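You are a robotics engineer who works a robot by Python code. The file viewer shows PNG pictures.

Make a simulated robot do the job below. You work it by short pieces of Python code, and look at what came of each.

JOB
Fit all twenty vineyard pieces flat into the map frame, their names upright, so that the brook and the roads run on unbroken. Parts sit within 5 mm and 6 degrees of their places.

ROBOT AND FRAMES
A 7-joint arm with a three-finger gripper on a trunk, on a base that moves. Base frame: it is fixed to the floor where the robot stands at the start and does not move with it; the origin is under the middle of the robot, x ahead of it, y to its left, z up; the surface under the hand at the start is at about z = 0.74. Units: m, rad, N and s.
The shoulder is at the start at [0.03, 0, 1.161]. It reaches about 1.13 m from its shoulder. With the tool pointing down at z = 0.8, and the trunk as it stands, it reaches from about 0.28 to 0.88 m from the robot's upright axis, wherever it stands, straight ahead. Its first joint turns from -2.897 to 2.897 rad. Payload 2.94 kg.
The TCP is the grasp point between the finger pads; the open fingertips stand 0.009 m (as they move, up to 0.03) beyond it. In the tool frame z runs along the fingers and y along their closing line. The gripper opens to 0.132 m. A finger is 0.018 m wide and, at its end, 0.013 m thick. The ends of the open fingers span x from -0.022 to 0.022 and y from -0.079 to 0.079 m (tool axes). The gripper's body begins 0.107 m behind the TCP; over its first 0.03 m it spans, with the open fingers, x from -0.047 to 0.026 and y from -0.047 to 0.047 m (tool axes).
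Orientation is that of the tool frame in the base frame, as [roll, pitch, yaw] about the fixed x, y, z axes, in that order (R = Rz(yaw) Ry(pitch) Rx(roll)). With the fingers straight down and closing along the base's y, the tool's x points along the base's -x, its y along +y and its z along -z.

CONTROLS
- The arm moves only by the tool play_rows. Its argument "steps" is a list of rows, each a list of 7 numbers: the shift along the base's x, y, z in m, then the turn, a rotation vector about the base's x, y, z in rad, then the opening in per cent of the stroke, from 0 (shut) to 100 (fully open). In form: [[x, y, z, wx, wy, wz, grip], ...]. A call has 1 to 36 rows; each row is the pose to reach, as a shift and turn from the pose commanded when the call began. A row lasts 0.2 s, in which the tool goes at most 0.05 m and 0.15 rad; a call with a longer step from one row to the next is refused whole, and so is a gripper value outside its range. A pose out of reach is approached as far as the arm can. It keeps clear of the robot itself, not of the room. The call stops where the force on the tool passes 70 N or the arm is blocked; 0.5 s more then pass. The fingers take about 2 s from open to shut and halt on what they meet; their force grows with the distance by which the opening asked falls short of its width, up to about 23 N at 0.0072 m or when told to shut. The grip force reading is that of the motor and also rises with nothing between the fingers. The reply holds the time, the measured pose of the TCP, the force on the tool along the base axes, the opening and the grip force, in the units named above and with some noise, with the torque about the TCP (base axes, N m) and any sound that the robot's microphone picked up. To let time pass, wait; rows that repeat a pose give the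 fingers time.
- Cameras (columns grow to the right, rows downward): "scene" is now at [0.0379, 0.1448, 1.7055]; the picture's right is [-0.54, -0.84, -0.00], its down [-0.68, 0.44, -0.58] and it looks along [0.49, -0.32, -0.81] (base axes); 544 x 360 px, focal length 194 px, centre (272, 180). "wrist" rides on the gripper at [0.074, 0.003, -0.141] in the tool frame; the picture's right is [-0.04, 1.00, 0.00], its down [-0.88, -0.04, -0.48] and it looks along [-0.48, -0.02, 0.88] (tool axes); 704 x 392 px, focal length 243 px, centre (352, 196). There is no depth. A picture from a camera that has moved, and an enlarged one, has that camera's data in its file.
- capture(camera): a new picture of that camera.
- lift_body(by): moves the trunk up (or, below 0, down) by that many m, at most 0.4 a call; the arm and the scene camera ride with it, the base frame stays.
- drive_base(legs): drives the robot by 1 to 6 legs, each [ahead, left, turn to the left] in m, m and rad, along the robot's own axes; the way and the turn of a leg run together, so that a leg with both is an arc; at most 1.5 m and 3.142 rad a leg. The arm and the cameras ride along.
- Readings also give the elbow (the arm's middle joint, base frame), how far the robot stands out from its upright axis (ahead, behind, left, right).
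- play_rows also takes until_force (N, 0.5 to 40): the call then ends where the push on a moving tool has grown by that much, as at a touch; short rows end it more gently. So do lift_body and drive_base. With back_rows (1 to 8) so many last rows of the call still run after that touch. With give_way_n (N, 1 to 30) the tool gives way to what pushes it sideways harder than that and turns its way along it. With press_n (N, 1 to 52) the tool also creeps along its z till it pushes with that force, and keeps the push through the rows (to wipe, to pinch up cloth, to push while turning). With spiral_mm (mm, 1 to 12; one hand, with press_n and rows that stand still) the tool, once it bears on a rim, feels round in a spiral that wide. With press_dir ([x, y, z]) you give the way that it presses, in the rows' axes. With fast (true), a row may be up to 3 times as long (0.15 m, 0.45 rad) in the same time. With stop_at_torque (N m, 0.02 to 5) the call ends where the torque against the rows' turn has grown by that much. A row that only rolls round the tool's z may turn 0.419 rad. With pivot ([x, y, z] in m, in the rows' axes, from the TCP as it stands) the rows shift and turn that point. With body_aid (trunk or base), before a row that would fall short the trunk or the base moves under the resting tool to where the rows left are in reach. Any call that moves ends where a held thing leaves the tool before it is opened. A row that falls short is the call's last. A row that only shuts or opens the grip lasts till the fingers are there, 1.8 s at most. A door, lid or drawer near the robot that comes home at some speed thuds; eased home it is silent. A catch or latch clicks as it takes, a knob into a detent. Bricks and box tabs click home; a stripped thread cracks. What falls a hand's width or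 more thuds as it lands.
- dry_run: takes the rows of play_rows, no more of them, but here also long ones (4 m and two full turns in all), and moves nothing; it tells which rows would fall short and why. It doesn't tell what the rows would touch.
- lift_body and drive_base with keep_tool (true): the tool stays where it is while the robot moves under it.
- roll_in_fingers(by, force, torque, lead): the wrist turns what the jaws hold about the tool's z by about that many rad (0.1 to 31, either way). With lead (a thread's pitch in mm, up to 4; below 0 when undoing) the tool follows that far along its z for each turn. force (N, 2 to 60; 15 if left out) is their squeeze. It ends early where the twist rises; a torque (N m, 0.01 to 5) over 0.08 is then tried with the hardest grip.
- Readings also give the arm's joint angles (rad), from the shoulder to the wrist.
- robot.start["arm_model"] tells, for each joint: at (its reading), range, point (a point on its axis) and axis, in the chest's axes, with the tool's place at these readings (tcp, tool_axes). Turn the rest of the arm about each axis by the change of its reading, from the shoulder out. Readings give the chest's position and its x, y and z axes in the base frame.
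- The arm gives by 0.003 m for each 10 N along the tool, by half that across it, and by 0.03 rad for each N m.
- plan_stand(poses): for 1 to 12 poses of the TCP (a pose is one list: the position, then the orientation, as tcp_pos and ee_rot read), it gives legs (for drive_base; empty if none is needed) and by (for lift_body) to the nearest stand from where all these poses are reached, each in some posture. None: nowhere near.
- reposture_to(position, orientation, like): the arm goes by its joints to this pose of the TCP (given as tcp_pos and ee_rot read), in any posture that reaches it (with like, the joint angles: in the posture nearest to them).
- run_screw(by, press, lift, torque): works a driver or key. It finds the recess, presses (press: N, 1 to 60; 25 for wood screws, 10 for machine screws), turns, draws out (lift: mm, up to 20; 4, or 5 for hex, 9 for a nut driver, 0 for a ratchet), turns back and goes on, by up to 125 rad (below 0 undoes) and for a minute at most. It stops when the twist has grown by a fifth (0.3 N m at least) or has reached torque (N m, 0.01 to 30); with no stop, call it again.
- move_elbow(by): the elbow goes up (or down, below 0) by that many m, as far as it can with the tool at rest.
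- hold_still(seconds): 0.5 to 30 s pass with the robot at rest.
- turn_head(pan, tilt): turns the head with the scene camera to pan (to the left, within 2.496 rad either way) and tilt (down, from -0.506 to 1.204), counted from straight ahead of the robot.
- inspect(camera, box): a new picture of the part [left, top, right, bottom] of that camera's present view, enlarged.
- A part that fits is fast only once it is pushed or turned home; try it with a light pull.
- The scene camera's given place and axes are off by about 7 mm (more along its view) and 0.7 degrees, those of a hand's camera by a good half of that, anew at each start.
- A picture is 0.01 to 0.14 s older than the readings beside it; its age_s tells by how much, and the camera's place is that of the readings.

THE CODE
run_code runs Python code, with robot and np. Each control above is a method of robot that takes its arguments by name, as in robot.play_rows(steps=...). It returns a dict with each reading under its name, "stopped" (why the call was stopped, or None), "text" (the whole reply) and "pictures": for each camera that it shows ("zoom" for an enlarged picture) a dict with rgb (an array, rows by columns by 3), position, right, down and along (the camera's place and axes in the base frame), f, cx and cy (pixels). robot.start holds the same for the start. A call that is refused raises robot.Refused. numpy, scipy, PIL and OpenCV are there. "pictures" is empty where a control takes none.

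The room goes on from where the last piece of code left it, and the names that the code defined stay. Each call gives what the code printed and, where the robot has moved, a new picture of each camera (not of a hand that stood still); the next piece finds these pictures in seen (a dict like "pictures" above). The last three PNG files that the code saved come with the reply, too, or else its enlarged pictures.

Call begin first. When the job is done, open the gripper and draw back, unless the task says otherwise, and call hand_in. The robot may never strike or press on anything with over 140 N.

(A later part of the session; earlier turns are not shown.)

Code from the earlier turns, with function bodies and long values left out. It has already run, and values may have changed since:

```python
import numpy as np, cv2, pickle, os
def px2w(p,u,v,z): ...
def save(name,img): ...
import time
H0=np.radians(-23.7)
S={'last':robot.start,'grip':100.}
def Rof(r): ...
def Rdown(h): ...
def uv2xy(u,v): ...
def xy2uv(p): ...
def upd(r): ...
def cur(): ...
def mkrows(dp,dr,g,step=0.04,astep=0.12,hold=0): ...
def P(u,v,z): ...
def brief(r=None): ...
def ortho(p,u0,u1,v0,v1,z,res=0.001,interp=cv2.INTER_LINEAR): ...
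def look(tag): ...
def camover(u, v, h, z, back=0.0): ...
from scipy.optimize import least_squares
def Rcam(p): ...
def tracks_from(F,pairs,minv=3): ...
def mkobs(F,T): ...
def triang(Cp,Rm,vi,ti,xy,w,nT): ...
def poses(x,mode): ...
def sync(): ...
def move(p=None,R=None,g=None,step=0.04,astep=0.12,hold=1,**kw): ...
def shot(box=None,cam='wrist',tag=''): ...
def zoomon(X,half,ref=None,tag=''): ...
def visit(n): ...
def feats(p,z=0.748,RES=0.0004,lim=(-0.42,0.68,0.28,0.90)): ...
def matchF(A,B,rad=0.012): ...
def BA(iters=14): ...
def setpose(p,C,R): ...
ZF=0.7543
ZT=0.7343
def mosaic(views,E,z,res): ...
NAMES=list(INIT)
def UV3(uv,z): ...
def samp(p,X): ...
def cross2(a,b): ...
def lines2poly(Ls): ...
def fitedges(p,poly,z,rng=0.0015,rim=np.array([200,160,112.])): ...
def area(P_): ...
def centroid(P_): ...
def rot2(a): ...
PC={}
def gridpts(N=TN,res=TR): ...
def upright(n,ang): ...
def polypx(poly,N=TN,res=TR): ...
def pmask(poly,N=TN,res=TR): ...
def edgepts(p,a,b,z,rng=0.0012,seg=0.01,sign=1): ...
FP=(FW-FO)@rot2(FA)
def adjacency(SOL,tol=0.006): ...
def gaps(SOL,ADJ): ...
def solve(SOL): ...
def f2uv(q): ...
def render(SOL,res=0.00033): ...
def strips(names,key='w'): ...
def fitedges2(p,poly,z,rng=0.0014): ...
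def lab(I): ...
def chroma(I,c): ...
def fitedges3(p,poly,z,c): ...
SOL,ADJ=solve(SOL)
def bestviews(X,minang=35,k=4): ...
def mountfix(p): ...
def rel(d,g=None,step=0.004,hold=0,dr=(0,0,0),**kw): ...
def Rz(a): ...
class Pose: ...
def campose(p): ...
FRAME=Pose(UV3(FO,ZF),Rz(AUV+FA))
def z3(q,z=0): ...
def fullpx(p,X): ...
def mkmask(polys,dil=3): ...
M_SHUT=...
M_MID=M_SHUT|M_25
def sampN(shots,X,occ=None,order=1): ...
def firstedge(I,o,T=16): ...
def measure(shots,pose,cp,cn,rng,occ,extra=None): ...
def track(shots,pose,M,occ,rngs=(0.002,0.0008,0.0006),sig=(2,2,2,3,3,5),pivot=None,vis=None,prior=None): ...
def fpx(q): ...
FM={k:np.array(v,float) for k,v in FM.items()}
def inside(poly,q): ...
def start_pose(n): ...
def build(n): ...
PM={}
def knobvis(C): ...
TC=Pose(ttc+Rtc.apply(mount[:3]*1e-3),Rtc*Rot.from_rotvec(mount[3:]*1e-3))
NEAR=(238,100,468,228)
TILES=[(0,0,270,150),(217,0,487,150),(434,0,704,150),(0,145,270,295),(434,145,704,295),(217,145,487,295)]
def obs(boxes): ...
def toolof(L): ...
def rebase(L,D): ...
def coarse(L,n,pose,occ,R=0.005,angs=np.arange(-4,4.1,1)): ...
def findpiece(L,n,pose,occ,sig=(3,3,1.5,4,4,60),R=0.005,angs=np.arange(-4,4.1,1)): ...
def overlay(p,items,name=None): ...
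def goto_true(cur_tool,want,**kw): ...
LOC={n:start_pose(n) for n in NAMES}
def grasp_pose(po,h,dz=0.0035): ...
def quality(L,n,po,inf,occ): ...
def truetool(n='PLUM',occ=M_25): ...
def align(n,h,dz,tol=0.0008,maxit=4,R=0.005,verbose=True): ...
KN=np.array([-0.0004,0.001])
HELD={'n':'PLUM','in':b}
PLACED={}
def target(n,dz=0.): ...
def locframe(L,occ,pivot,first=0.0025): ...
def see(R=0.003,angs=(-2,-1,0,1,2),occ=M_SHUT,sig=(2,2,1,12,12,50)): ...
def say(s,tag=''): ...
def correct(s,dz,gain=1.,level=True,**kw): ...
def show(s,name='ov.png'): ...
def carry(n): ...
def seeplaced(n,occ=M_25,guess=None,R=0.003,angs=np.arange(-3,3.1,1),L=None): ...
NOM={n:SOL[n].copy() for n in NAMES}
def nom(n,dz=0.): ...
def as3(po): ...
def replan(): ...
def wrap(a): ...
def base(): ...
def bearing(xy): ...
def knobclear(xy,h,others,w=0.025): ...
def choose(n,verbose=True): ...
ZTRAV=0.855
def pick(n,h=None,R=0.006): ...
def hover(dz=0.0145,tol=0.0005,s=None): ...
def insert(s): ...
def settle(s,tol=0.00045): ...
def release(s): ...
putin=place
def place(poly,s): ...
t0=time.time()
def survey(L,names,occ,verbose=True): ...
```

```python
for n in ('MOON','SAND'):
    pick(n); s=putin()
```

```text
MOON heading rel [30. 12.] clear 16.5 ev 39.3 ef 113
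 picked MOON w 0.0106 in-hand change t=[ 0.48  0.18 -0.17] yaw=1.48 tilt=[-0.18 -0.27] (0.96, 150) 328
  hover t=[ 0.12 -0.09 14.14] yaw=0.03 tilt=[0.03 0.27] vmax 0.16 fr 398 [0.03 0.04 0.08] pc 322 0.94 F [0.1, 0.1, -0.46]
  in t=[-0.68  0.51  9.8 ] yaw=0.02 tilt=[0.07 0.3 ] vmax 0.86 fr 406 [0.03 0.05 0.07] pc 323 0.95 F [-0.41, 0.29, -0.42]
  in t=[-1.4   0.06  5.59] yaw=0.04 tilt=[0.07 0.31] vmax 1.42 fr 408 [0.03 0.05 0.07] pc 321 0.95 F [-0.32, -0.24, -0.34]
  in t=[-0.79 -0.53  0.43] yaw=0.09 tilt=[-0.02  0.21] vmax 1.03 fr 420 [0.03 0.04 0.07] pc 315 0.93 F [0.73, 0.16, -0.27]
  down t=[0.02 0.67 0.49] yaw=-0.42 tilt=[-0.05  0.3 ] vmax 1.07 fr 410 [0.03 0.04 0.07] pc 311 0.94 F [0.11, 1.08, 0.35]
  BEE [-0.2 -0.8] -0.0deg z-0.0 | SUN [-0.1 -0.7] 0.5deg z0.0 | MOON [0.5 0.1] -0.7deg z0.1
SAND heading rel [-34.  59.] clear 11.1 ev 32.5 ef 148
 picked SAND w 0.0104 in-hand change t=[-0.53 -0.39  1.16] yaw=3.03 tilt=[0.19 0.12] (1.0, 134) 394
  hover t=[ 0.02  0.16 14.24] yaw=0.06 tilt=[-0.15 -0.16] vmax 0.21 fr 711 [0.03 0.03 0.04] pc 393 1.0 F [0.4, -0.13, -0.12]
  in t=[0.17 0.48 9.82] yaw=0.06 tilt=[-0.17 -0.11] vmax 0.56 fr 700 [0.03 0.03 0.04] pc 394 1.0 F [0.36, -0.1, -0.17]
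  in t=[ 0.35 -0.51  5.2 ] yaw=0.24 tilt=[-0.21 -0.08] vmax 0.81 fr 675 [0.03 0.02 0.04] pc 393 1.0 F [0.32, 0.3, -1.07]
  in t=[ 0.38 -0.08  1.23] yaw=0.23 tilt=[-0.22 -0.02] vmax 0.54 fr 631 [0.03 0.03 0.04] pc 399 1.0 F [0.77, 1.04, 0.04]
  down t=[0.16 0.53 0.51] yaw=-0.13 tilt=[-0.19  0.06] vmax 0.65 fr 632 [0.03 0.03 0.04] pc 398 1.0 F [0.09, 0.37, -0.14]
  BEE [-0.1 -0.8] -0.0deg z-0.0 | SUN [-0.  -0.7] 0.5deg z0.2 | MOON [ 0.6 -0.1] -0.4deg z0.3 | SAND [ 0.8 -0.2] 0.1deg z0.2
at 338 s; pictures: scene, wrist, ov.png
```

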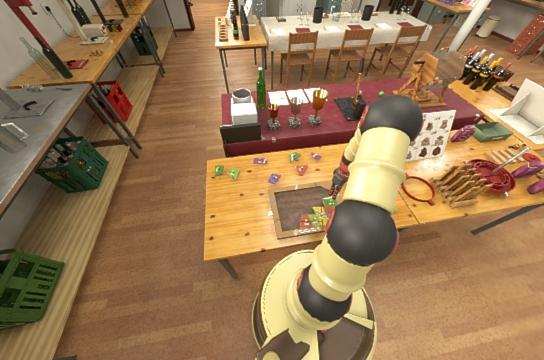

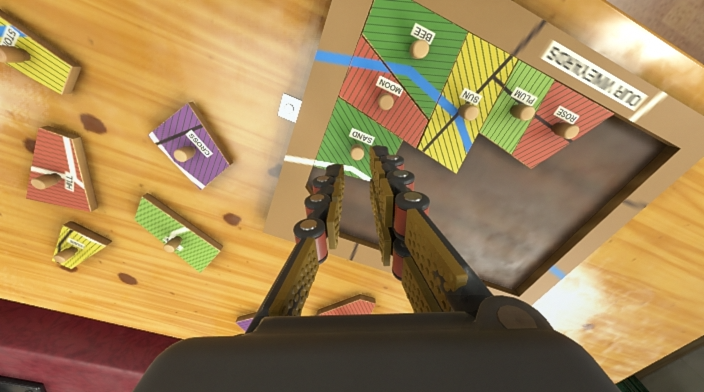

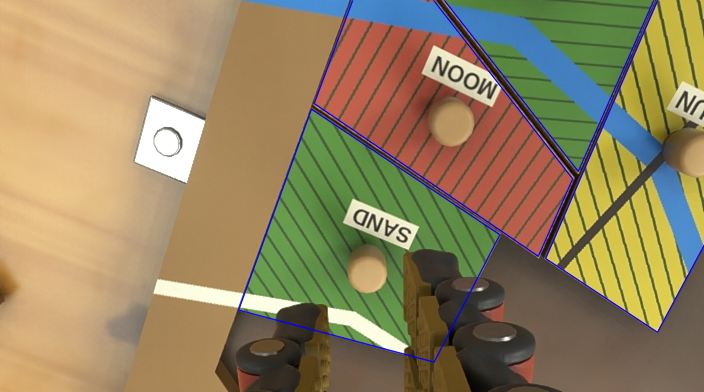

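```python
for n in ('FOX','CROSS'):
    pick(n); s=putin()
```

```text
FOX heading rel [-116.  -15.] clear 31.0 ev 48.4 ef 102
 picked FOX w 0.0108 in-hand change t=[-0.32 -0.06  0.78] yaw=-6.03 tilt=[ 0.19 -0.14] (0.93, 118) 332
  hover t=[ 0.33 -0.14 13.7 ] yaw=-0.14 tilt=[-0.32  0.12] vmax 0.45 fr 486 [0.04 0.04 0.05] pc 339 0.95 F [-0.13, 0.04, -0.76]
  in t=[ 0.41  0.22 10.04] yaw=0.26 tilt=[-0.31  0.25] vmax 0.68 fr 483 [0.04 0.04 0.05] pc 338 0.96 F [-0.02, 0.23, -0.74]
  in t=[0.07 0.2  4.71] yaw=-0.53 tilt=[-0.54  0.48] vmax 0.70 fr 478 [0.04 0.04 0.05] pc 341 0.93 F [-0.2, 1.46, -0.34]
  in t=[0.11 0.54 1.65] yaw=-0.18 tilt=[-0.49  0.49] vmax 0.68 fr 466 [0.04 0.04 0.05] pc 342 0.94 F [0.31, 1.24, -0.09]
  down t=[-0.18  0.38  0.52] yaw=-0.39 tilt=[-0.36 -0.1 ] vmax 0.73 fr 480 [0.03 0.04 0.05] pc 333 0.94 F [-0.61, 1.2, 2.3]
  MOON [0.4 0.1] -0.3deg z0.2 | SAND [ 0.7 -0. ] 0.1deg z0.1 | FOX [0.4 0.4] -0.2deg z0.2
CROSS heading rel [-19.   1.] clear 41.3 ev 25.4 ef 200
 picked CROSS w 0.0106 in-hand change t=[-0.43 -0.33  0.87] yaw=0.75 tilt=[ 0.21 -0.13] (0.89, 144) 364
  hover t=[ 0.01 -0.17 15.44] yaw=0.18 tilt=[-0.05 -0.16] vmax 0.30 fr 630 [0.04 0.04 0.03] pc 368 0.89 F [0.01, -0.35, -0.43]
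  in t=[-0.9  -0.66  9.54] yaw=0.17 tilt=[-0.03 -0.16] vmax 1.26 fr 598 [0.05 0.04 0.03] pc 367 0.89 F [-0.29, -0.03, -0.23]
  in t=[-1.07  0.28  5.47] yaw=0.13 tilt=[-0.09 -0.11] vmax 1.18 fr 573 [0.05 0.05 0.03] pc 367 0.89 F [-0.31, -0.08, -0.15]
  in t=[-0.11  0.7   1.79] yaw=0.09 tilt=[-0.19 -0.03] vmax 0.77 fr 532 [0.06 0.04 0.03] pc 363 0.89 F [0.18, 0.05, -0.28]
  down t=[0.31 0.31 0.53] yaw=0.14 tilt=[ 0.21 -0.37] vmax 0.56 fr 525 [0.06 0.05 0.03] pc 366 0.9 F [-0.1, 1.4, 5.07]
  PLUM [ 0.3 -0.2] -0.3deg z0.2 | BEE [-0.3 -0.7] -0.0deg z-0.0 | SUN [-0.2 -0.6] 0.5deg z-0.0 | MOON [ 0.4 -0.2] -0.2deg z0.2 | SAND [ 0.7 -0.1] 0.1deg z-0.2 | CROSS [1.  0.6] 0.6deg z0.2
at 393 s; pictures: scene, wrist, ov.png
```

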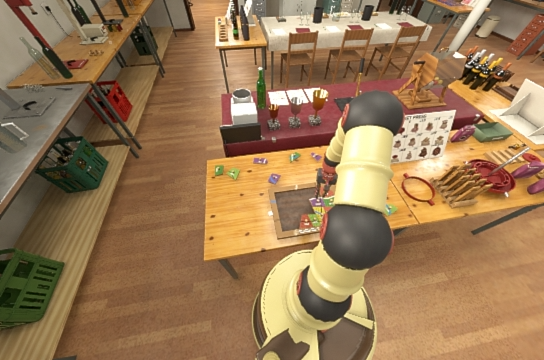

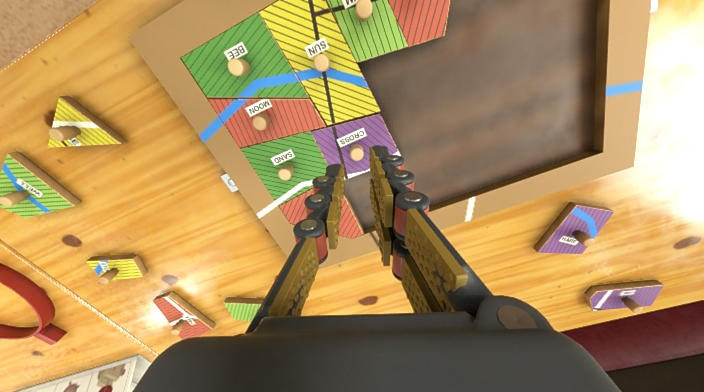

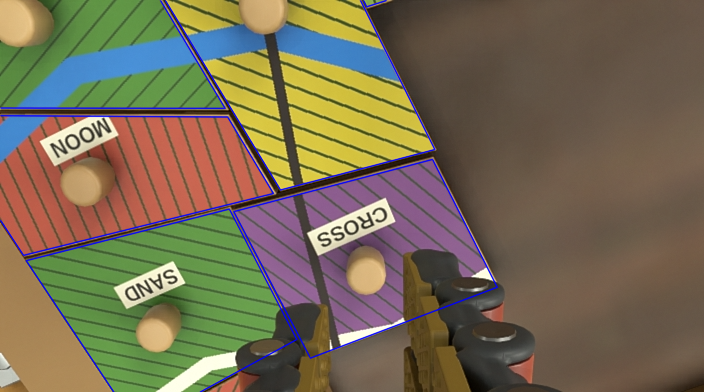

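```python
for n in ('WELL','LIME'):
    pick(n); s=putin()
```

```text
WELL heading rel [-40.  -4.] clear 36.5 ev 22.6 ef 308
 picked WELL w 0.0106 in-hand change t=[-0.01 -0.29 -0.3 ] yaw=1.09 tilt=[0.08 0.22] (0.96, 128) 486
  hover t=[-0.04 -0.21 14.7 ] yaw=-0.17 tilt=[-0.03  0.14] vmax 0.33 fr 794 [0.03 0.03 0.02] pc 485 0.95 F [0.01, 0.06, -0.04]
  in t=[-0.07  1.09  9.35] yaw=-0.19 tilt=[-0.08 -0.07] vmax 1.24 fr 776 [0.03 0.03 0.02] pc 484 0.97 F [0.38, 0.13, -0.18]
  in t=[0.15 0.11 5.22] yaw=-0.19 tilt=[-0.07 -0.12] vmax 0.32 fr 770 [0.03 0.03 0.02] pc 483 0.97 F [-0.05, -0.27, -0.35]
  in t=[-0.29  0.6   0.43] yaw=-0.20 tilt=[-0.01 -0.13] vmax 0.85 fr 756 [0.03 0.03 0.02] pc 474 0.91 F [0.22, 0.05, -0.45]
  down t=[ 0.48 -0.5   0.42] yaw=0.27 tilt=[-0.11 -0.61] vmax 0.93 fr 749 [0.03 0.03 0.02] pc 473 0.96 F [0.13, -0.21, -0.07]
  PLUM [ 0.2 -0.2] -0.3deg z0.8 | ROSE [0.6 0.1] -0.2deg z0.4 | SUN [-0.  -0.6] 0.3deg z0.0 | WELL [ 0.1 -0.2] 0.2deg z0.4
LIME heading rel [ 84. -51.] clear 9.7 ev 8.3 ef 188
 picked LIME w 0.0105 in-hand change t=[-0.35  0.22 -0.16] yaw=4.85 tilt=[ 0.38 -0.04] (0.81, 53) 195
  hover t=[ 0.21 -0.12 14.91] yaw=0.01 tilt=[-0.22  0.47] vmax 0.25 fr 899 [0.02 0.02 0.04] pc 202 0.77 F [0.25, -0.26, -0.42]
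  in t=[ 0.34 -0.1   9.7 ] yaw=0.02 tilt=[-0.28  0.49] vmax 0.37 fr 871 [0.02 0.02 0.03] pc 202 0.79 F [-0.03, -0.18, -0.34]
  in t=[-0.55  0.15  3.91] yaw=-0.05 tilt=[-0.44  0.5 ] vmax 0.61 fr 846 [0.02 0.02 0.03] pc 200 0.76 F [-0.25, -0.17, -0.01]
  in t=[0.15 0.21 1.18] yaw=-0.06 tilt=[-0.53  0.49] vmax 0.29 fr 834 [0.02 0.02 0.03] pc 203 0.78 F [-0.26, 0.42, -0.16]
  down t=[0.4  0.22 0.54] yaw=-0.03 tilt=[-0.57  0.47] vmax 0.47 fr 827 [0.02 0.02 0.03] pc 202 0.76 F [0.05, -0.06, -0.07]
  PLUM [ 0.3 -0.3] 0.1deg z0.4 | ROSE [0.8 0. ] 0.0deg z0.7 | LIME [0.6 0.1] 0.6deg z0.1
at 447 s; pictures: scene, wrist, ov.png
```

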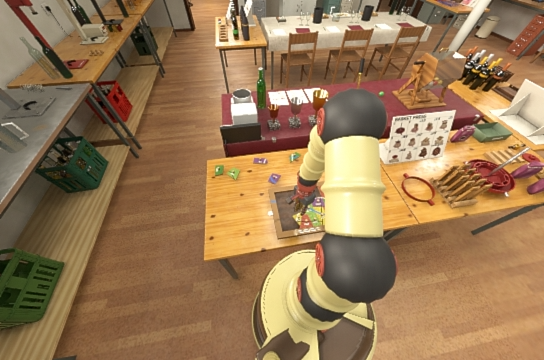

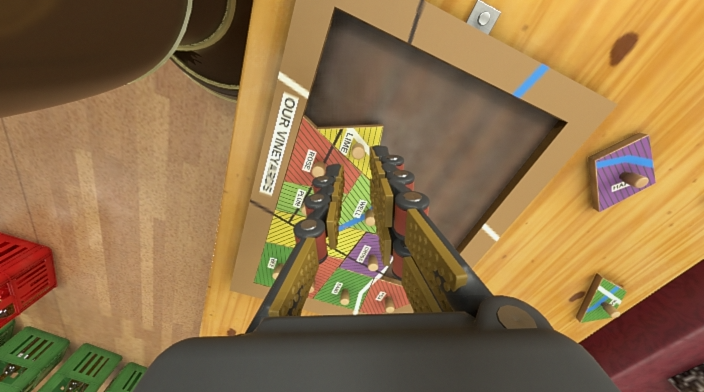

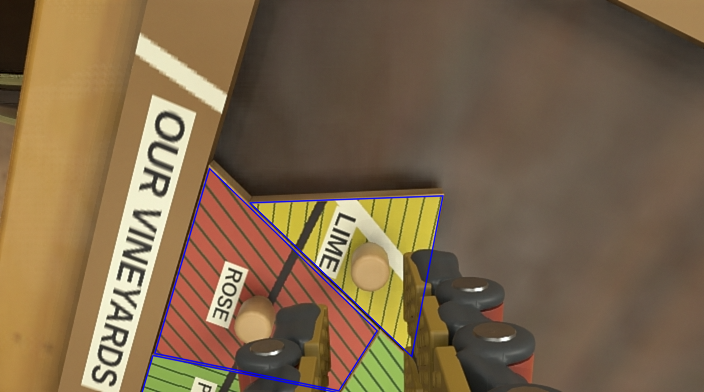

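```python
p=mountfix(shot()); print(xy2uv(px2w(p,[252,205],[5,300],ZT)))
move([*S['cp'][:2],0.93],step=0.03,hold=0); move(P(0.0,0.5,0.93),Rdown(H0),hold=1); brief()
r=upd(robot.turn_head(pan=-1.6,tilt=1.2)); p=shot(cam='scene'); save('sc.png',cv2.resize(p['rgb'],None,fx=2,fy=2,interpolation=cv2.INTER_CUBIC))
print(robot.plan_stand(poses=[[*LOC[n].t[:2],0.783,np.pi,0,np.pi+H0] for n in('OAK','BROOK','HILL','LARK')])['text'])
```

```text
[[-0.009   0.2789]
 [ 0.4052  0.2854]]
t 450.8 p [0.4574, -0.2008, 0.9294] uv [0.     0.4995] rot [-3.137, 0.001, 2.726] F [-0.1, 0.2, -0.2] w 0.0195 0.0 q [0.438, 0.099, 0.677, 1.789, -0.009, 0.572, -0.017]
legs: [[0.075, -0.3, 0.0]]
by: 0.1
at 452 s; pictures: scene, wrist, sc.png
```

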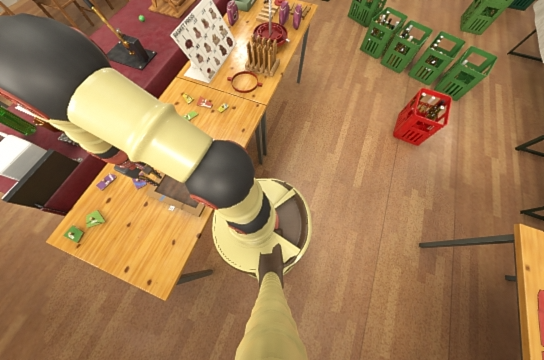

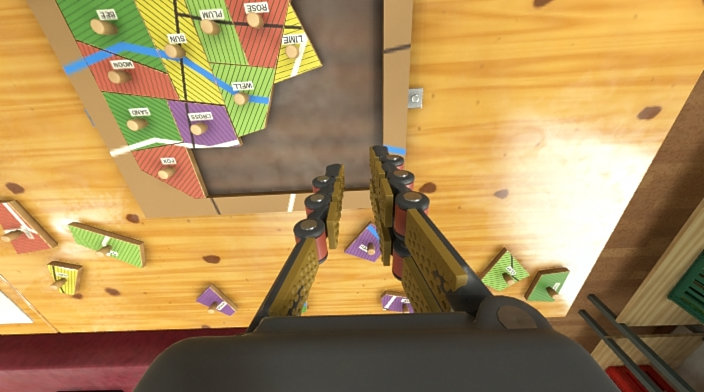

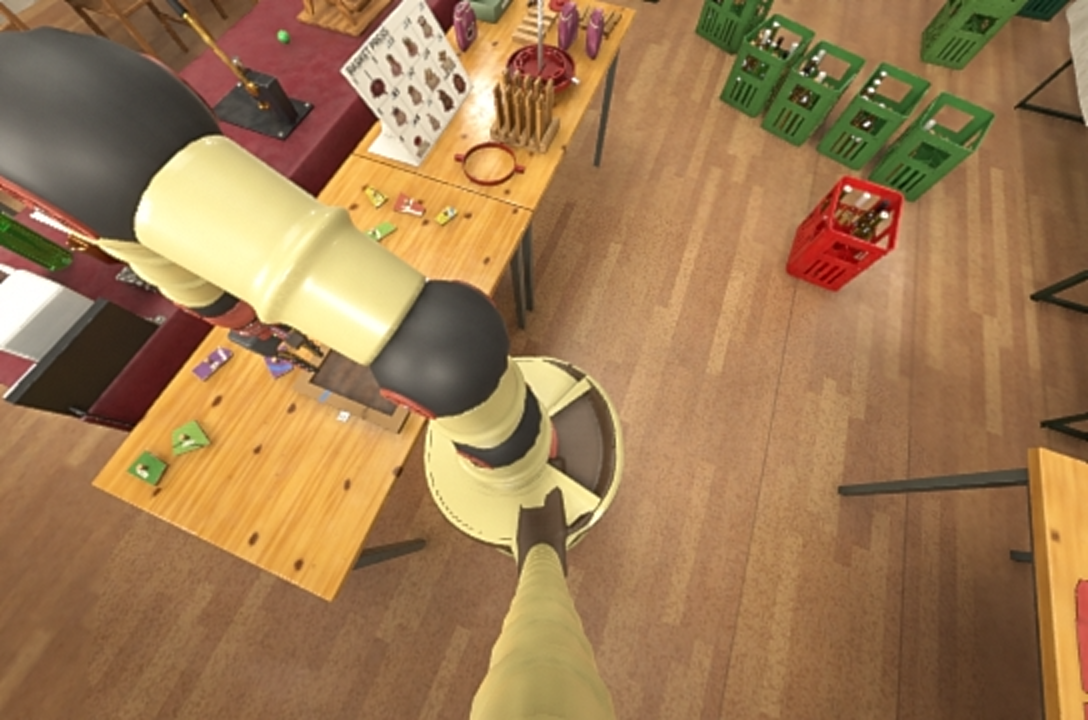

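```python
upd(robot.turn_head(pan=-0.414,tilt=1.0))
def slide(du,dv):
    d=rot2(-base()[2])@uv2xy(du,dv); r=upd(robot.drive_base(legs=[[float(d[0]),float(d[1]),0.]])); sync(); brief(); print('base',base(),xy2uv(base()[:2])); return r
r=slide(0.22,-0.007)
move(P(0.13,0.48,0.92),Rdown(H0),hold=2); brief()
L=obs([NEAR]+TILES); fp_,fi=track(L,FRAME,FM,M_MID,rngs=(0.006,0.0025,0.001,0.0006),sig=(8,8,3,3,3,15),pivot=FRAME.ap([.17,.12,0])); print(fi['n'],fi['inl'],fi['x'],fi['sd'])
overlay(mountfix(shot()),[(FRAME.ap(z3(FP)),(255,0,0))]+[(LOC[n].ap(z3(PC[n]['poly'])),(0,0,255)) for n in NAMES],'ov.png');
```

```text
t 456.2 p [0.3655, -0.3953, 0.9302] uv [0.215  0.4936] rot [-3.135, 0.003, 2.728] F [0.2, -0.1, -0.4] w 0.0195 0.0 q [0.435, 0.099, 0.677, 1.789, -0.009, 0.572, -0.012]
base [-0.0939 -0.1992  0.004 ] [ 0.2201 -0.0059]
t 458.2 p [0.3872, -0.3133, 0.9212] uv [0.1312 0.4805] rot [-3.141, 0.0, 2.725] F [0.0, 0.4, -0.2] w 0.0195 0.0 q [0.257, 0.101, 0.693, 1.801, 0.002, 0.543, 0.161]
796 646 [ 0.663  -0.2596  1.6422 -1.052   0.3613 -0.2373] [0.0559 0.0722 0.0379 0.68   0.529  0.2298]
at 458 s; pictures: scene, wrist, ov.png
```

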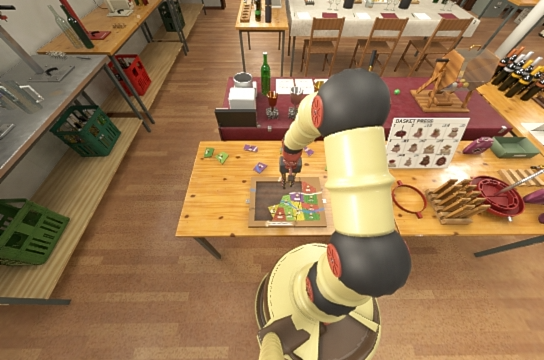

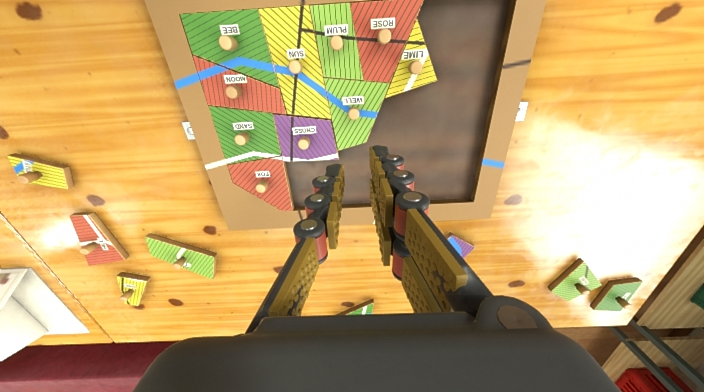

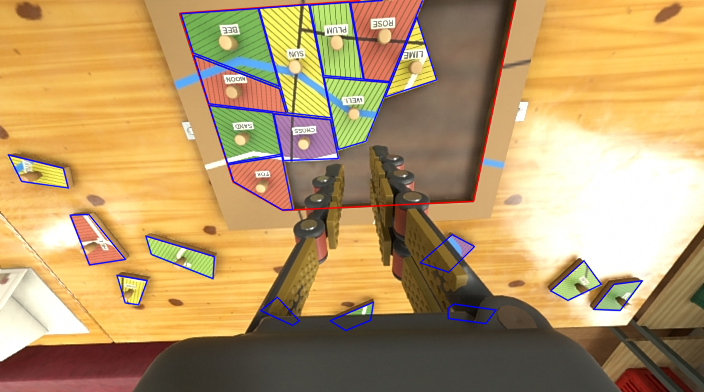

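```python
def bearing(xy):
    b=base(); return np.arctan2(xy[1]-b[1]-0.002,xy[0]-b[0]-0.031)
for n in ('OAK','BROOK'):
    pick(n); s=putin()
```

```text
OAK heading rel [19. 10.] clear 17.1 ev 23.6 ef 129
 picked OAK w 0.0109 in-hand change t=[-0.37  0.94  0.06] yaw=-4.15 tilt=[0.37 0.22] (0.99, 84) 320
  hover t=[-0.4   0.1  14.58] yaw=-0.03 tilt=[0.36 0.45] vmax 0.43 fr 574 [0.03 0.05 0.05] pc 311 0.98 F [-0.31, 0.28, 0.35]
  in t=[ 0.48 -0.39 10.09] yaw=-0.13 tilt=[0.45 0.62] vmax 0.72 fr 575 [0.03 0.05 0.05] pc 309 0.98 F [-0.07, -0.4, 0.09]
  in t=[0.02 0.15 4.42] yaw=-0.15 tilt=[0.44 0.49] vmax 0.24 fr 579 [0.03 0.05 0.05] pc 311 0.98 F [-0.04, 0.03, -0.59]
  in t=[ 0.64 -0.7   1.34] yaw=-0.16 tilt=[0.46 0.55] vmax 1.07 fr 581 [0.03 0.05 0.05] pc 313 0.98 F [0.03, -0.18, -0.34]
  down t=[0.07 0.06 0.35] yaw=0.26 tilt=[0.43 0.59] vmax 0.26 fr 572 [0.03 0.05 0.05] pc 311 0.98 F [-0.23, 0.36, -0.6]
  SAND [ 0.8 -0. ] 0.1deg z0.1 | FOX [0.5 0.3] -0.2deg z0.2 | CROSS [0.9 0.2] -0.1deg z0.2 | WELL [0.4 0.1] 0.2deg z0.9 | OAK [0.9 0.7] -0.6deg z-0.1
BROOK heading rel [-91.  36.] clear 9.3 ev 39.0 ef 119
 picked BROOK w 0.0117 in-hand change t=[-0.76 -0.12  0.55] yaw=-3.34 tilt=[0.14 0.26] (0.91, 134) 317
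  hover t=[ 0.    0.03 13.78] yaw=0.21 tilt=[0.28 0.26] vmax 0.18 fr 456 [0.04 0.05 0.06] pc 319 0.91 F [0.07, -0.33, -0.43]
  in t=[ 0.3  -0.09  9.62] yaw=-0.30 tilt=[0.31 0.32] vmax 0.53 fr 429 [0.04 0.05 0.06] pc 318 0.91 F [0.27, 0.06, -0.4]
  in t=[0.6  0.13 4.66] yaw=-0.30 tilt=[0.3  0.32] vmax 0.80 fr 410 [0.04 0.05 0.05] pc 318 0.91 F [-0.19, -0.01, 0.0]
  in t=[-0.14  0.24  1.43] yaw=0.20 tilt=[ 0.33 -0.14] vmax 0.43 fr 394 [0.04 0.05 0.05] pc 318 0.91 F [-0.03, -0.03, -0.29]
  down t=[0.12 0.3  0.2 ] yaw=0.04 tilt=[0.44 0.31] vmax 0.34 fr 395 [0.04 0.05 0.05] pc 313 0.9 F [0.37, 0.4, 1.3]
  FOX [0.5 0.3] -0.2deg z0.1 | CROSS [0.9 0.2] -0.0deg z0.2 | WELL [ 0.3 -0.1] 0.2deg z0.6 | OAK [0.9 0.7] -0.6deg z0.1 | BROOK [0.9 0.7] -0.4deg z0.0
at 516 s; pictures: scene, wrist, ov.png
```

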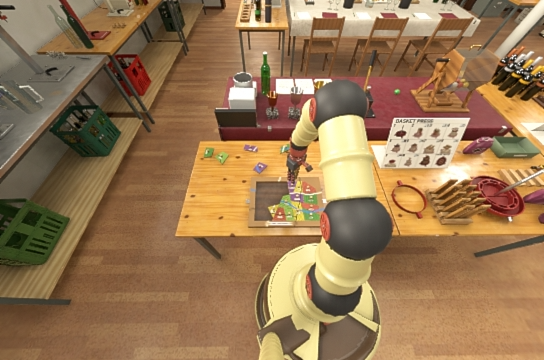

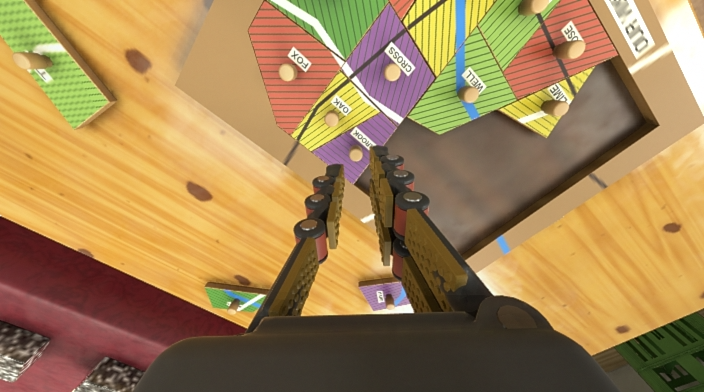

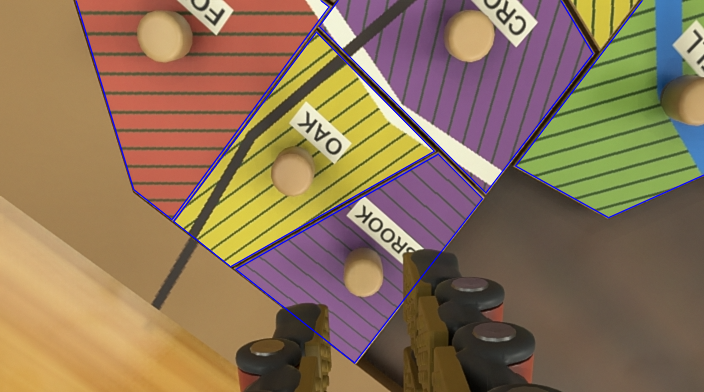

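```python
for n in ('MILL','HILL'):
    pick(n); s=putin()
```

```text
MILL heading rel [152. -31.] clear 38.5 ev 50.1 ef 176
 picked MILL w 0.0103 in-hand change t=[ 0.66 -0.84  0.15] yaw=1.06 tilt=[0.1 0.1] (0.9, 192) 430
  hover t=[ 0.28 -0.12 14.35] yaw=-0.22 tilt=[0.08 0.25] vmax 0.48 fr 491 [0.05 0.05 0.04] pc 421 0.89 F [-0.04, -0.04, -0.39]
  in t=[0.56 0.26 9.23] yaw=-0.24 tilt=[0.16 0.21] vmax 0.83 fr 486 [0.05 0.05 0.04] pc 420 0.91 F [0.17, 0.14, -0.58]
  in t=[-0.27  0.33  5.54] yaw=-0.02 tilt=[0.11 0.27] vmax 0.44 fr 475 [0.05 0.05 0.04] pc 407 0.89 F [-0.22, -0.21, -0.49]
  in t=[ 0.85 -0.01  1.24] yaw=0.42 tilt=[ 0.22 -0.23] vmax 1.15 fr 468 [0.05 0.05 0.04] pc 446 0.91 F [-0.42, -0.23, -0.39]
  down t=[-0.59 -0.16  0.46] yaw=-0.11 tilt=[-0.02 -0.69] vmax 0.70 fr 468 [0.05 0.05 0.04] pc 442 0.91 F [0.21, -0.38, 0.04]
  WELL [0.3 0. ] 0.2deg z0.3 | OAK [1.  0.6] -0.3deg z0.0 | BROOK [1.5 0.7] -0.1deg z0.1 | MILL [0.7 0.1] -0.4deg z0.2
HILL heading rel [-57.  -2.] clear 19.4 ev 34.8 ef 219
 picked HILL w 0.0109 in-hand change t=[-0.23  0.05  1.42] yaw=-3.26 tilt=[ 0.36 -0.51] (0.95, 185) 465
  hover t=[ 0.28 -0.01 14.38] yaw=0.28 tilt=[-0.21  0.27] vmax 0.48 fr 636 [0.03 0.06 0.03] pc 457 0.9 F [-0.53, 0.0, -0.39]
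  in t=[-0.69 -0.2   9.33] yaw=0.25 tilt=[-0.33  0.32] vmax 0.93 fr 617 [0.03 0.06 0.03] pc 461 0.89 F [-0.37, 0.47, -0.8]
  in t=[-0.35  0.05  5.63] yaw=-0.32 tilt=[-0.49  0.43] vmax 0.59 fr 620 [0.03 0.06 0.02] pc 463 0.88 F [0.42, 0.46, -0.48]
  in t=[-0.23 -0.15  0.76] yaw=-0.40 tilt=[-0.29 -0.27] vmax 0.64 fr 615 [0.03 0.06 0.02] pc 467 0.91 F [-0.29, 0.15, 0.02]
  down t=[-0.05  0.49  0.53] yaw=0.03 tilt=[-0.13 -0.47] vmax 0.52 fr 621 [0.03 0.06 0.02] pc 468 0.91 F [-0.25, 0.02, 0.01]
  CROSS [0.8 0.1] -0.0deg z0.3 | WELL [ 0.4 -0.1] 0.0deg z0.2 | LIME [0.7 0.1] 0.6deg z0.1 | OAK [1.1 0.5] -0.4deg z0.1 | BROOK [1.5 0.6] -0.1deg z0.7 | HILL [0.9 0.6] -0.5deg z0.3
at 572 s; pictures: scene, wrist, ov.png
```

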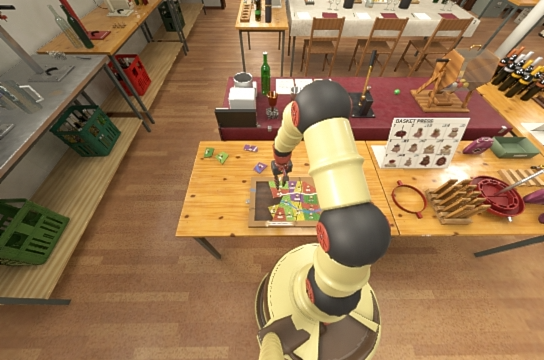

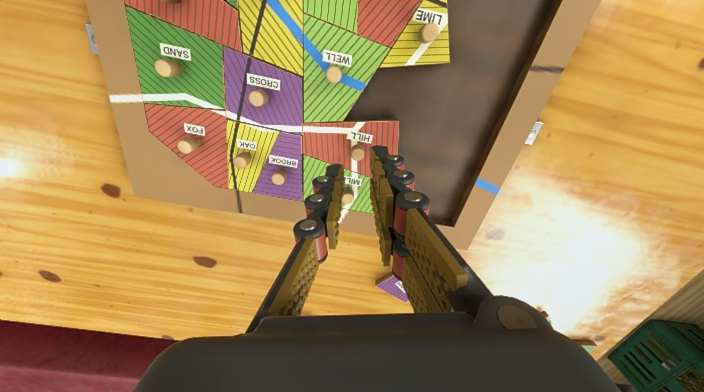

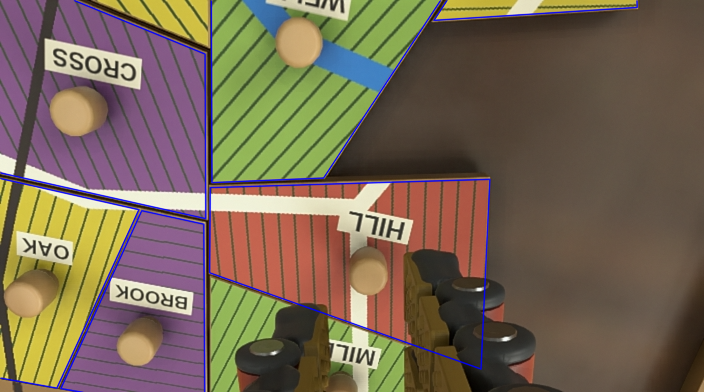

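```python
for n in ('LARK','STONE'):
    pick(n); s=putin()
```

```text
LARK heading rel [-148.    2.] clear 10.3 ev 38.1 ef 186
 picked LARK w 0.0102 in-hand change t=[0.22 0.32 0.23] yaw=-1.76 tilt=[ 0.34 -0.16] (0.95, 160) 385
  hover t=[-0.39  0.   14.18] yaw=-0.14 tilt=[0.38 0.04] vmax 0.47 fr 647 [0.03 0.05 0.03] pc 384 0.94 F [0.03, 0.51, -0.45]
  in t=[0.34 0.52 8.59] yaw=-0.17 tilt=[0.37 0.08] vmax 0.76 fr 636 [0.03 0.05 0.03] pc 385 0.94 F [-0.13, -0.27, -0.4]
  in t=[-0.3  -0.04  5.71] yaw=-0.20 tilt=[0.36 0.06] vmax 0.41 fr 626 [0.03 0.05 0.03] pc 388 0.94 F [0.23, -0.04, -0.02]
  in t=[-0.96  0.6   0.71] yaw=-0.23 tilt=[0.25 0.17] vmax 1.30 fr 591 [0.03 0.05 0.03] pc 382 0.93 F [-0.4, 0.36, -0.52]
  down t=[0.42 0.02 0.5 ] yaw=0.26 tilt=[0.25 0.23] vmax 0.58 fr 595 [0.03 0.05 0.03] pc 383 0.92 F [-0.13, -0.01, 0.34]
  PLUM [ 0.4 -0.1] 0.0deg z0.7 | ROSE [0.9 0. ] 0.0deg z0.4 | WELL [ 0.4 -0.3] 0.2deg z0.4 | LIME [ 0.7 -0.3] 0.5deg z0.1 | MILL [0.6 0.4] -0.3deg z0.3 | HILL [0.7 0.8] -0.3deg z0.4 | LARK [ 0.8 -0. ] 0.0deg z-0.0
STONE heading rel [ 79. -39.] clear 20.6 ev 15.8 ef 129
 picked STONE w 0.0102 in-hand change t=[-0.1  -0.02 -0.11] yaw=1.67 tilt=[-0.45  0.16] (0.91, 69) 275
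  hover t=[ 0.23  0.14 14.8 ] yaw=0.24 tilt=[-0.8  -0.58] vmax 0.42 fr 633 [0.05 0.02 0.04] pc 272 0.91 F [0.35, 0.02, -0.24]
  in t=[0.92 0.15 8.71] yaw=0.23 tilt=[-0.94 -0.61] vmax 1.07 fr 595 [0.04 0.02 0.04] pc 273 0.91 F [-0.37, -0.02, -0.43]
  in t=[0.57 0.3  4.74] yaw=0.23 tilt=[-1.02 -0.65] vmax 0.79 fr 578 [0.04 0.02 0.04] pc 274 0.91 F [-0.3, -0.17, -0.36]
  in t=[-1.   -0.21  1.7 ] yaw=-0.27 tilt=[-0.59 -0.65] vmax 1.17 fr 561 [0.04 0.02 0.04] pc 277 0.91 F [-0.16, 0.38, -0.09]
  down t=[0.42 0.75 0.29] yaw=0.25 tilt=[-0.69 -0.65] vmax 1.02 fr 541 [0.04 0.02 0.04] pc 278 0.91 F [0.43, -0.11, -0.31]
  WELL [ 0.3 -0.3] 0.2deg z0.9 | LIME [ 0.6 -0.3] 0.5deg z0.0 | HILL [0.7 0.9] -0.3deg z0.0 | LARK [ 0.7 -0. ] 0.1deg z0.1 | STONE [0.9 0.2] -0.3deg z-0.2
at 638 s; pictures: scene, wrist, ov.png
```

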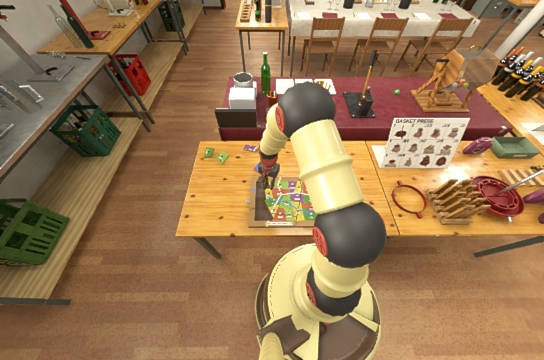

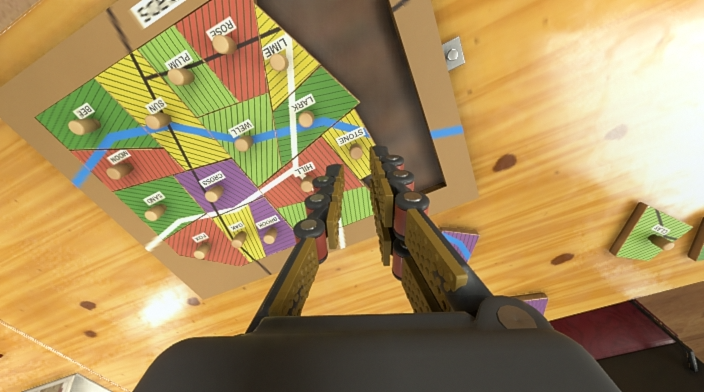

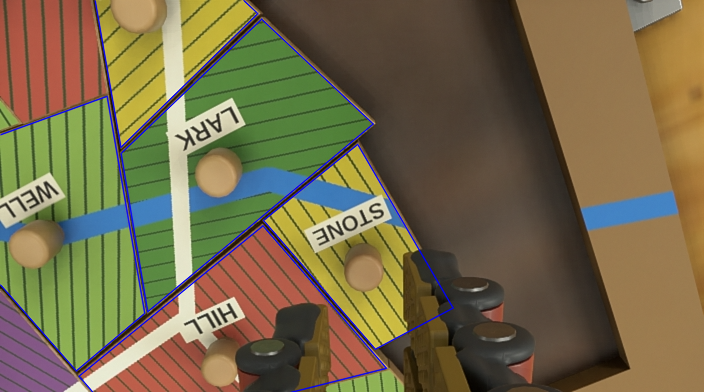

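```python
move([*S['cp'][:2],0.93],step=0.03,hold=0); move(P(0.2,0.5,0.93),Rdown(H0),hold=1)
r=slide(-0.31,-0.004)
move(P(0.0,0.5,0.92),Rdown(H0),hold=2); brief()
L=obs([NEAR]+TILES); fp_,fi=track(L,FRAME,FM,M_MID,rngs=(0.006,0.0025,0.001,0.0006),sig=(8,8,3,3,3,15),pivot=FRAME.ap([.17,.12,0])); print(fi['n'],fi['inl'],fi['x'],fi['sd'])
assert np.abs(fi['x'][:3]).max()<2.5
pick('OWL'); s=putin()
```

```text
t 643.9 p [0.4997, -0.1096, 0.9307] uv [-0.1005  0.5016] rot [3.14, -0.004, 2.731] F [0.0, 0.2, 0.6] w 0.0198 0.0 q [0.412, 0.12, 0.663, 1.772, 0.007, 0.588, -0.005]
base [0.027 0.083 0.004] [-0.0869 -0.0086]
t 645.2 p [0.4594, -0.2002, 0.9189] uv [-0.0013  0.5011] rot [3.136, -0.005, 2.732] F [-0.4, 0.8, 0.1] w 0.0198 0.0 q [0.616, 0.154, 0.668, 1.744, 0.009, 0.578, -0.211]
665 522 [ 0.898  -0.1115  0.6275 -2.3506 -0.5442  0.9507] [0.044  0.0505 0.0944 0.8387 0.4958 0.23  ]
OWL heading rel [-33.  -2.] clear 35.0 ev 44.3 ef 151
 picked OWL w 0.0102 in-hand change t=[-0.57 -0.11  0.21] yaw=1.09 tilt=[ 0.2 -0.3] (0.96, 160) 326
  hover t=[-0.12 -0.15 13.75] yaw=-0.05 tilt=[ 0.19 -0.07] vmax 0.23 fr 785 [0.03 0.03 0.06] pc 328 0.97 F [-0.08, 0.0, -0.08]
  in t=[-0.22 -0.    9.27] yaw=-0.05 tilt=[ 0.18 -0.1 ] vmax 0.24 fr 770 [0.03 0.03 0.06] pc 328 0.97 F [-0.01, -0.01, -0.28]
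  in t=[ 0.64 -0.23  5.59] yaw=-0.06 tilt=[ 0.18 -0.11] vmax 0.71 fr 752 [0.03 0.02 0.06] pc 324 0.97 F [-0.39, 0.01, 0.09]
  in t=[0.16 0.03 0.83] yaw=-0.04 tilt=[ 0.14 -0.1 ] vmax 0.19 fr 783 [0.02 0.02 0.06] pc 312 0.98 F [-0.4, 0.13, -0.3]
  down t=[-0.14  0.09  0.41] yaw=-0.07 tilt=[-0.26 -0.03] vmax 0.22 fr 777 [0.02 0.02 0.06] pc 316 0.96 F [-0.01, 0.66, 1.46]
  ROSE [ 0.8 -0.1] 0.0deg z0.2 | OWL [0.1 0. ] -0.0deg z0.1
at 673 s; pictures: scene, wrist, ov.png
```

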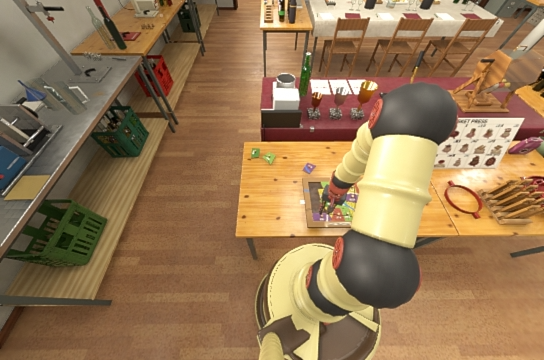

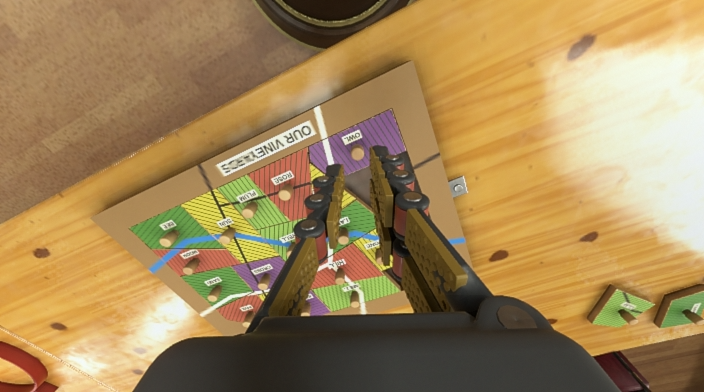

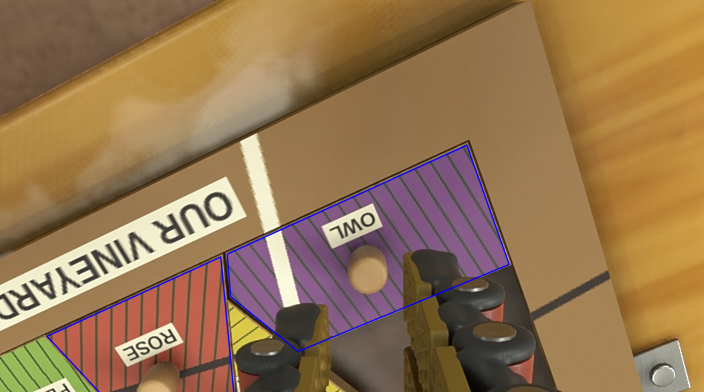

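```python
for n in ('CHAPEL','CLAY'):
    pick(n); s=putin()
```

```text
CHAPEL heading rel [ 116. -119.] clear 37.7 ev 18.8 ef 133
 picked CHAPEL w 0.0117 in-hand change t=[-0.04 -0.02  0.53] yaw=0.58 tilt=[ 0.1  -0.01] (0.97, 96) 409
  hover t=[-0.15 -0.19 14.04] yaw=-0.20 tilt=[-0.05  0.13] vmax 0.41 fr 669 [0.02 0.02 0.07] pc 409 0.97 F [-0.12, 0.11, -0.4]
  in t=[-0.31  0.04 10.61] yaw=0.33 tilt=[-0.06 -0.37] vmax 0.52 fr 669 [0.02 0.02 0.07] pc 409 0.97 F [0.28, 0.33, -0.81]
  in t=[-0.12  0.31  4.71] yaw=-0.14 tilt=[-0.08 -0.13] vmax 0.45 fr 644 [0.02 0.02 0.07] pc 408 0.97 F [-0.09, -0.03, -0.35]
  in t=[0.4  0.39 1.09] yaw=0.14 tilt=[-0.17 -0.39] vmax 0.67 fr 638 [0.02 0.02 0.06] pc 397 0.93 F [-0.57, -0.15, -0.1]
  down t=[-0.04 -0.34  0.69] yaw=0.22 tilt=[-0.   -0.67] vmax 0.50 fr 651 [0.02 0.02 0.06] pc 406 0.97 F [-0.06, 1.46, 4.93]
  CHAPEL [-0.   0.1] -0.0deg z0.1
CLAY heading rel [-80.  -6.] clear 25.4 ev 24.9 ef 154
 picked CLAY w 0.01 in-hand change t=[-0.52  0.52 -0.13] yaw=1.43 tilt=[ 0.23 -0.09] (0.96, 107) 368
  hover t=[ 0.21 -0.34 14.52] yaw=0.20 tilt=[ 0.18 -0.12] vmax 0.56 fr 838 [0.02 0.02 0.05] pc 364 0.95 F [0.13, -0.39, -0.46]
  in t=[-0.62  0.33  9.36] yaw=-0.28 tilt=[ 0.26 -0.49] vmax 0.92 fr 822 [0.02 0.02 0.05] pc 366 0.95 F [0.0, -0.07, -0.28]
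  in t=[ 0.   -0.2   5.78] yaw=0.24 tilt=[ 0.33 -0.4 ] vmax 0.37 fr 807 [0.02 0.02 0.05] pc 365 0.95 F [0.4, 0.31, -0.41]
  in t=[0.35 0.73 1.24] yaw=0.22 tilt=[ 0.15 -0.29] vmax 1.03 fr 795 [0.02 0.02 0.05] pc 359 0.94 F [-0.13, -0.21, -0.42]
  down t=[-0.37 -0.91  0.22] yaw=-0.21 tilt=[-0.17 -0.2 ] vmax 1.19 fr 778 [0.02 0.02 0.05] pc 365 0.94 F [0.29, 0.25, 0.7]
  ROSE [ 0.7 -0. ] 0.0deg z0.4 | LIME [ 0.5 -0.4] 0.5deg z0.0 | OWL [-0.  -0.6] -0.3deg z0.2 | CLAY [-0.2 -0.9] -0.2deg z0.0
at 744 s; pictures: scene, wrist, ov.png
```

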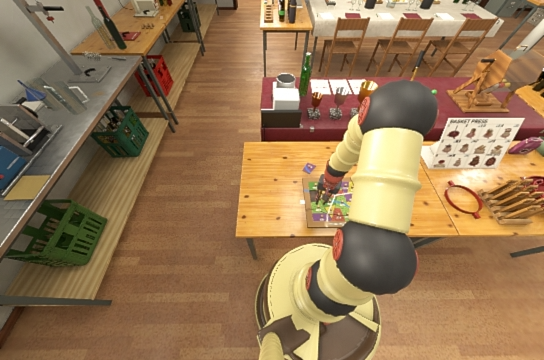

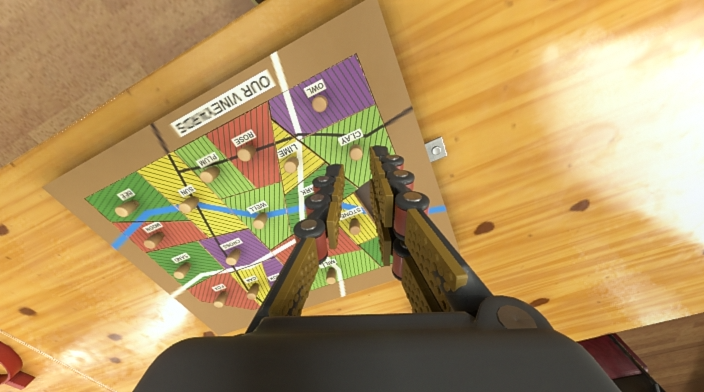

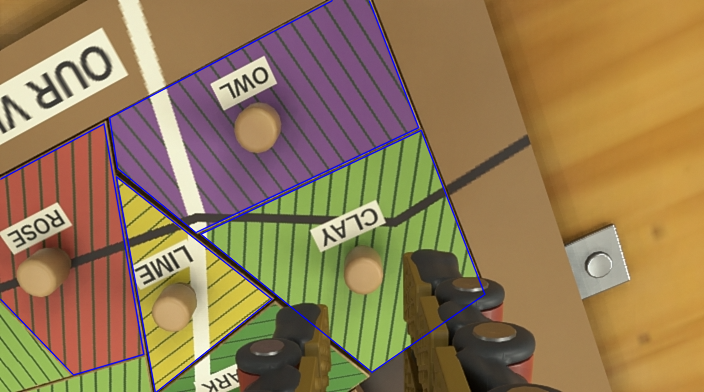

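```python
move([*S['cp'][:2],0.87],step=0.03,hold=0)
c=xy2uv(nom('HARE').t); move(camover(c[0]+0.02,c[1],H0,0.90,0.015),Rdown(H0),hold=2)
L=obs([(252,10,452,122),(252,90,452,202)]+TILES); L,fi=locframe(L,M_MID,nom('HARE').t); survey(L,['STONE','CHAPEL','LARK','CLAY','HILL','MILL'],M_MID)
pick('HARE'); s=putin()
```

```text
STONE [0.9 0.2] -0.3deg z0.0 | CHAPEL [ 0.  -0.1] -0.0deg z0.1 | LARK [ 0.7 -0. ] 0.1deg z0.3 | CLAY [-0.1 -0.9] -0.2deg z0.3 | HILL [0.7 0.9] -0.4deg z0.6 | MILL [0.5 0.4] -0.3deg z0.5
HARE heading rel [ 98. -39.] clear 18.6 ev 26.5 ef 156
 picked HARE w 0.0116 in-hand change t=[0.15 0.1  0.38] yaw=-0.77 tilt=[0.12 0.07] (0.94, 127) 432
  hover t=[-0.07 -0.02 14.4 ] yaw=-0.01 tilt=[ 0.06 -0.19] vmax 0.07 fr 691 [0.03 0.02 0.06] pc 432 0.94 F [-0.33, -0.05, -0.54]
  in t=[ 0.29  0.2  10.02] yaw=-0.03 tilt=[ 0.08 -0.16] vmax 0.37 fr 685 [0.04 0.02 0.05] pc 431 0.94 F [0.11, -0.77, -0.57]
  in t=[-0.14  0.33  4.68] yaw=-0.06 tilt=[ 0.07 -0.2 ] vmax 0.40 fr 677 [0.04 0.02 0.05] pc 434 0.94 F [-0.22, -0.35, -0.39]
  in t=[-0.12  0.68  0.89] yaw=-0.14 tilt=[ 0.12 -0.24] vmax 0.77 fr 639 [0.04 0.02 0.05] pc 423 0.88 F [0.22, 0.03, -0.19]
  down t=[-0.29 -0.34  0.48] yaw=-0.25 tilt=[ 0.26 -0.28] vmax 0.62 fr 658 [0.04 0.02 0.05] pc 422 0.87 F [0.32, 0.08, 1.68]
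  LIME [ 0.5 -0.2] 0.5deg z0.1 | LARK [0.6 0. ] 0.1deg z-0.2 | CLAY [-0.2 -0.8] -0.3deg z0.2 | HARE [-0.  -0.2] -0.1deg z0.0
at 778 s; pictures: scene, wrist, ov.png
```

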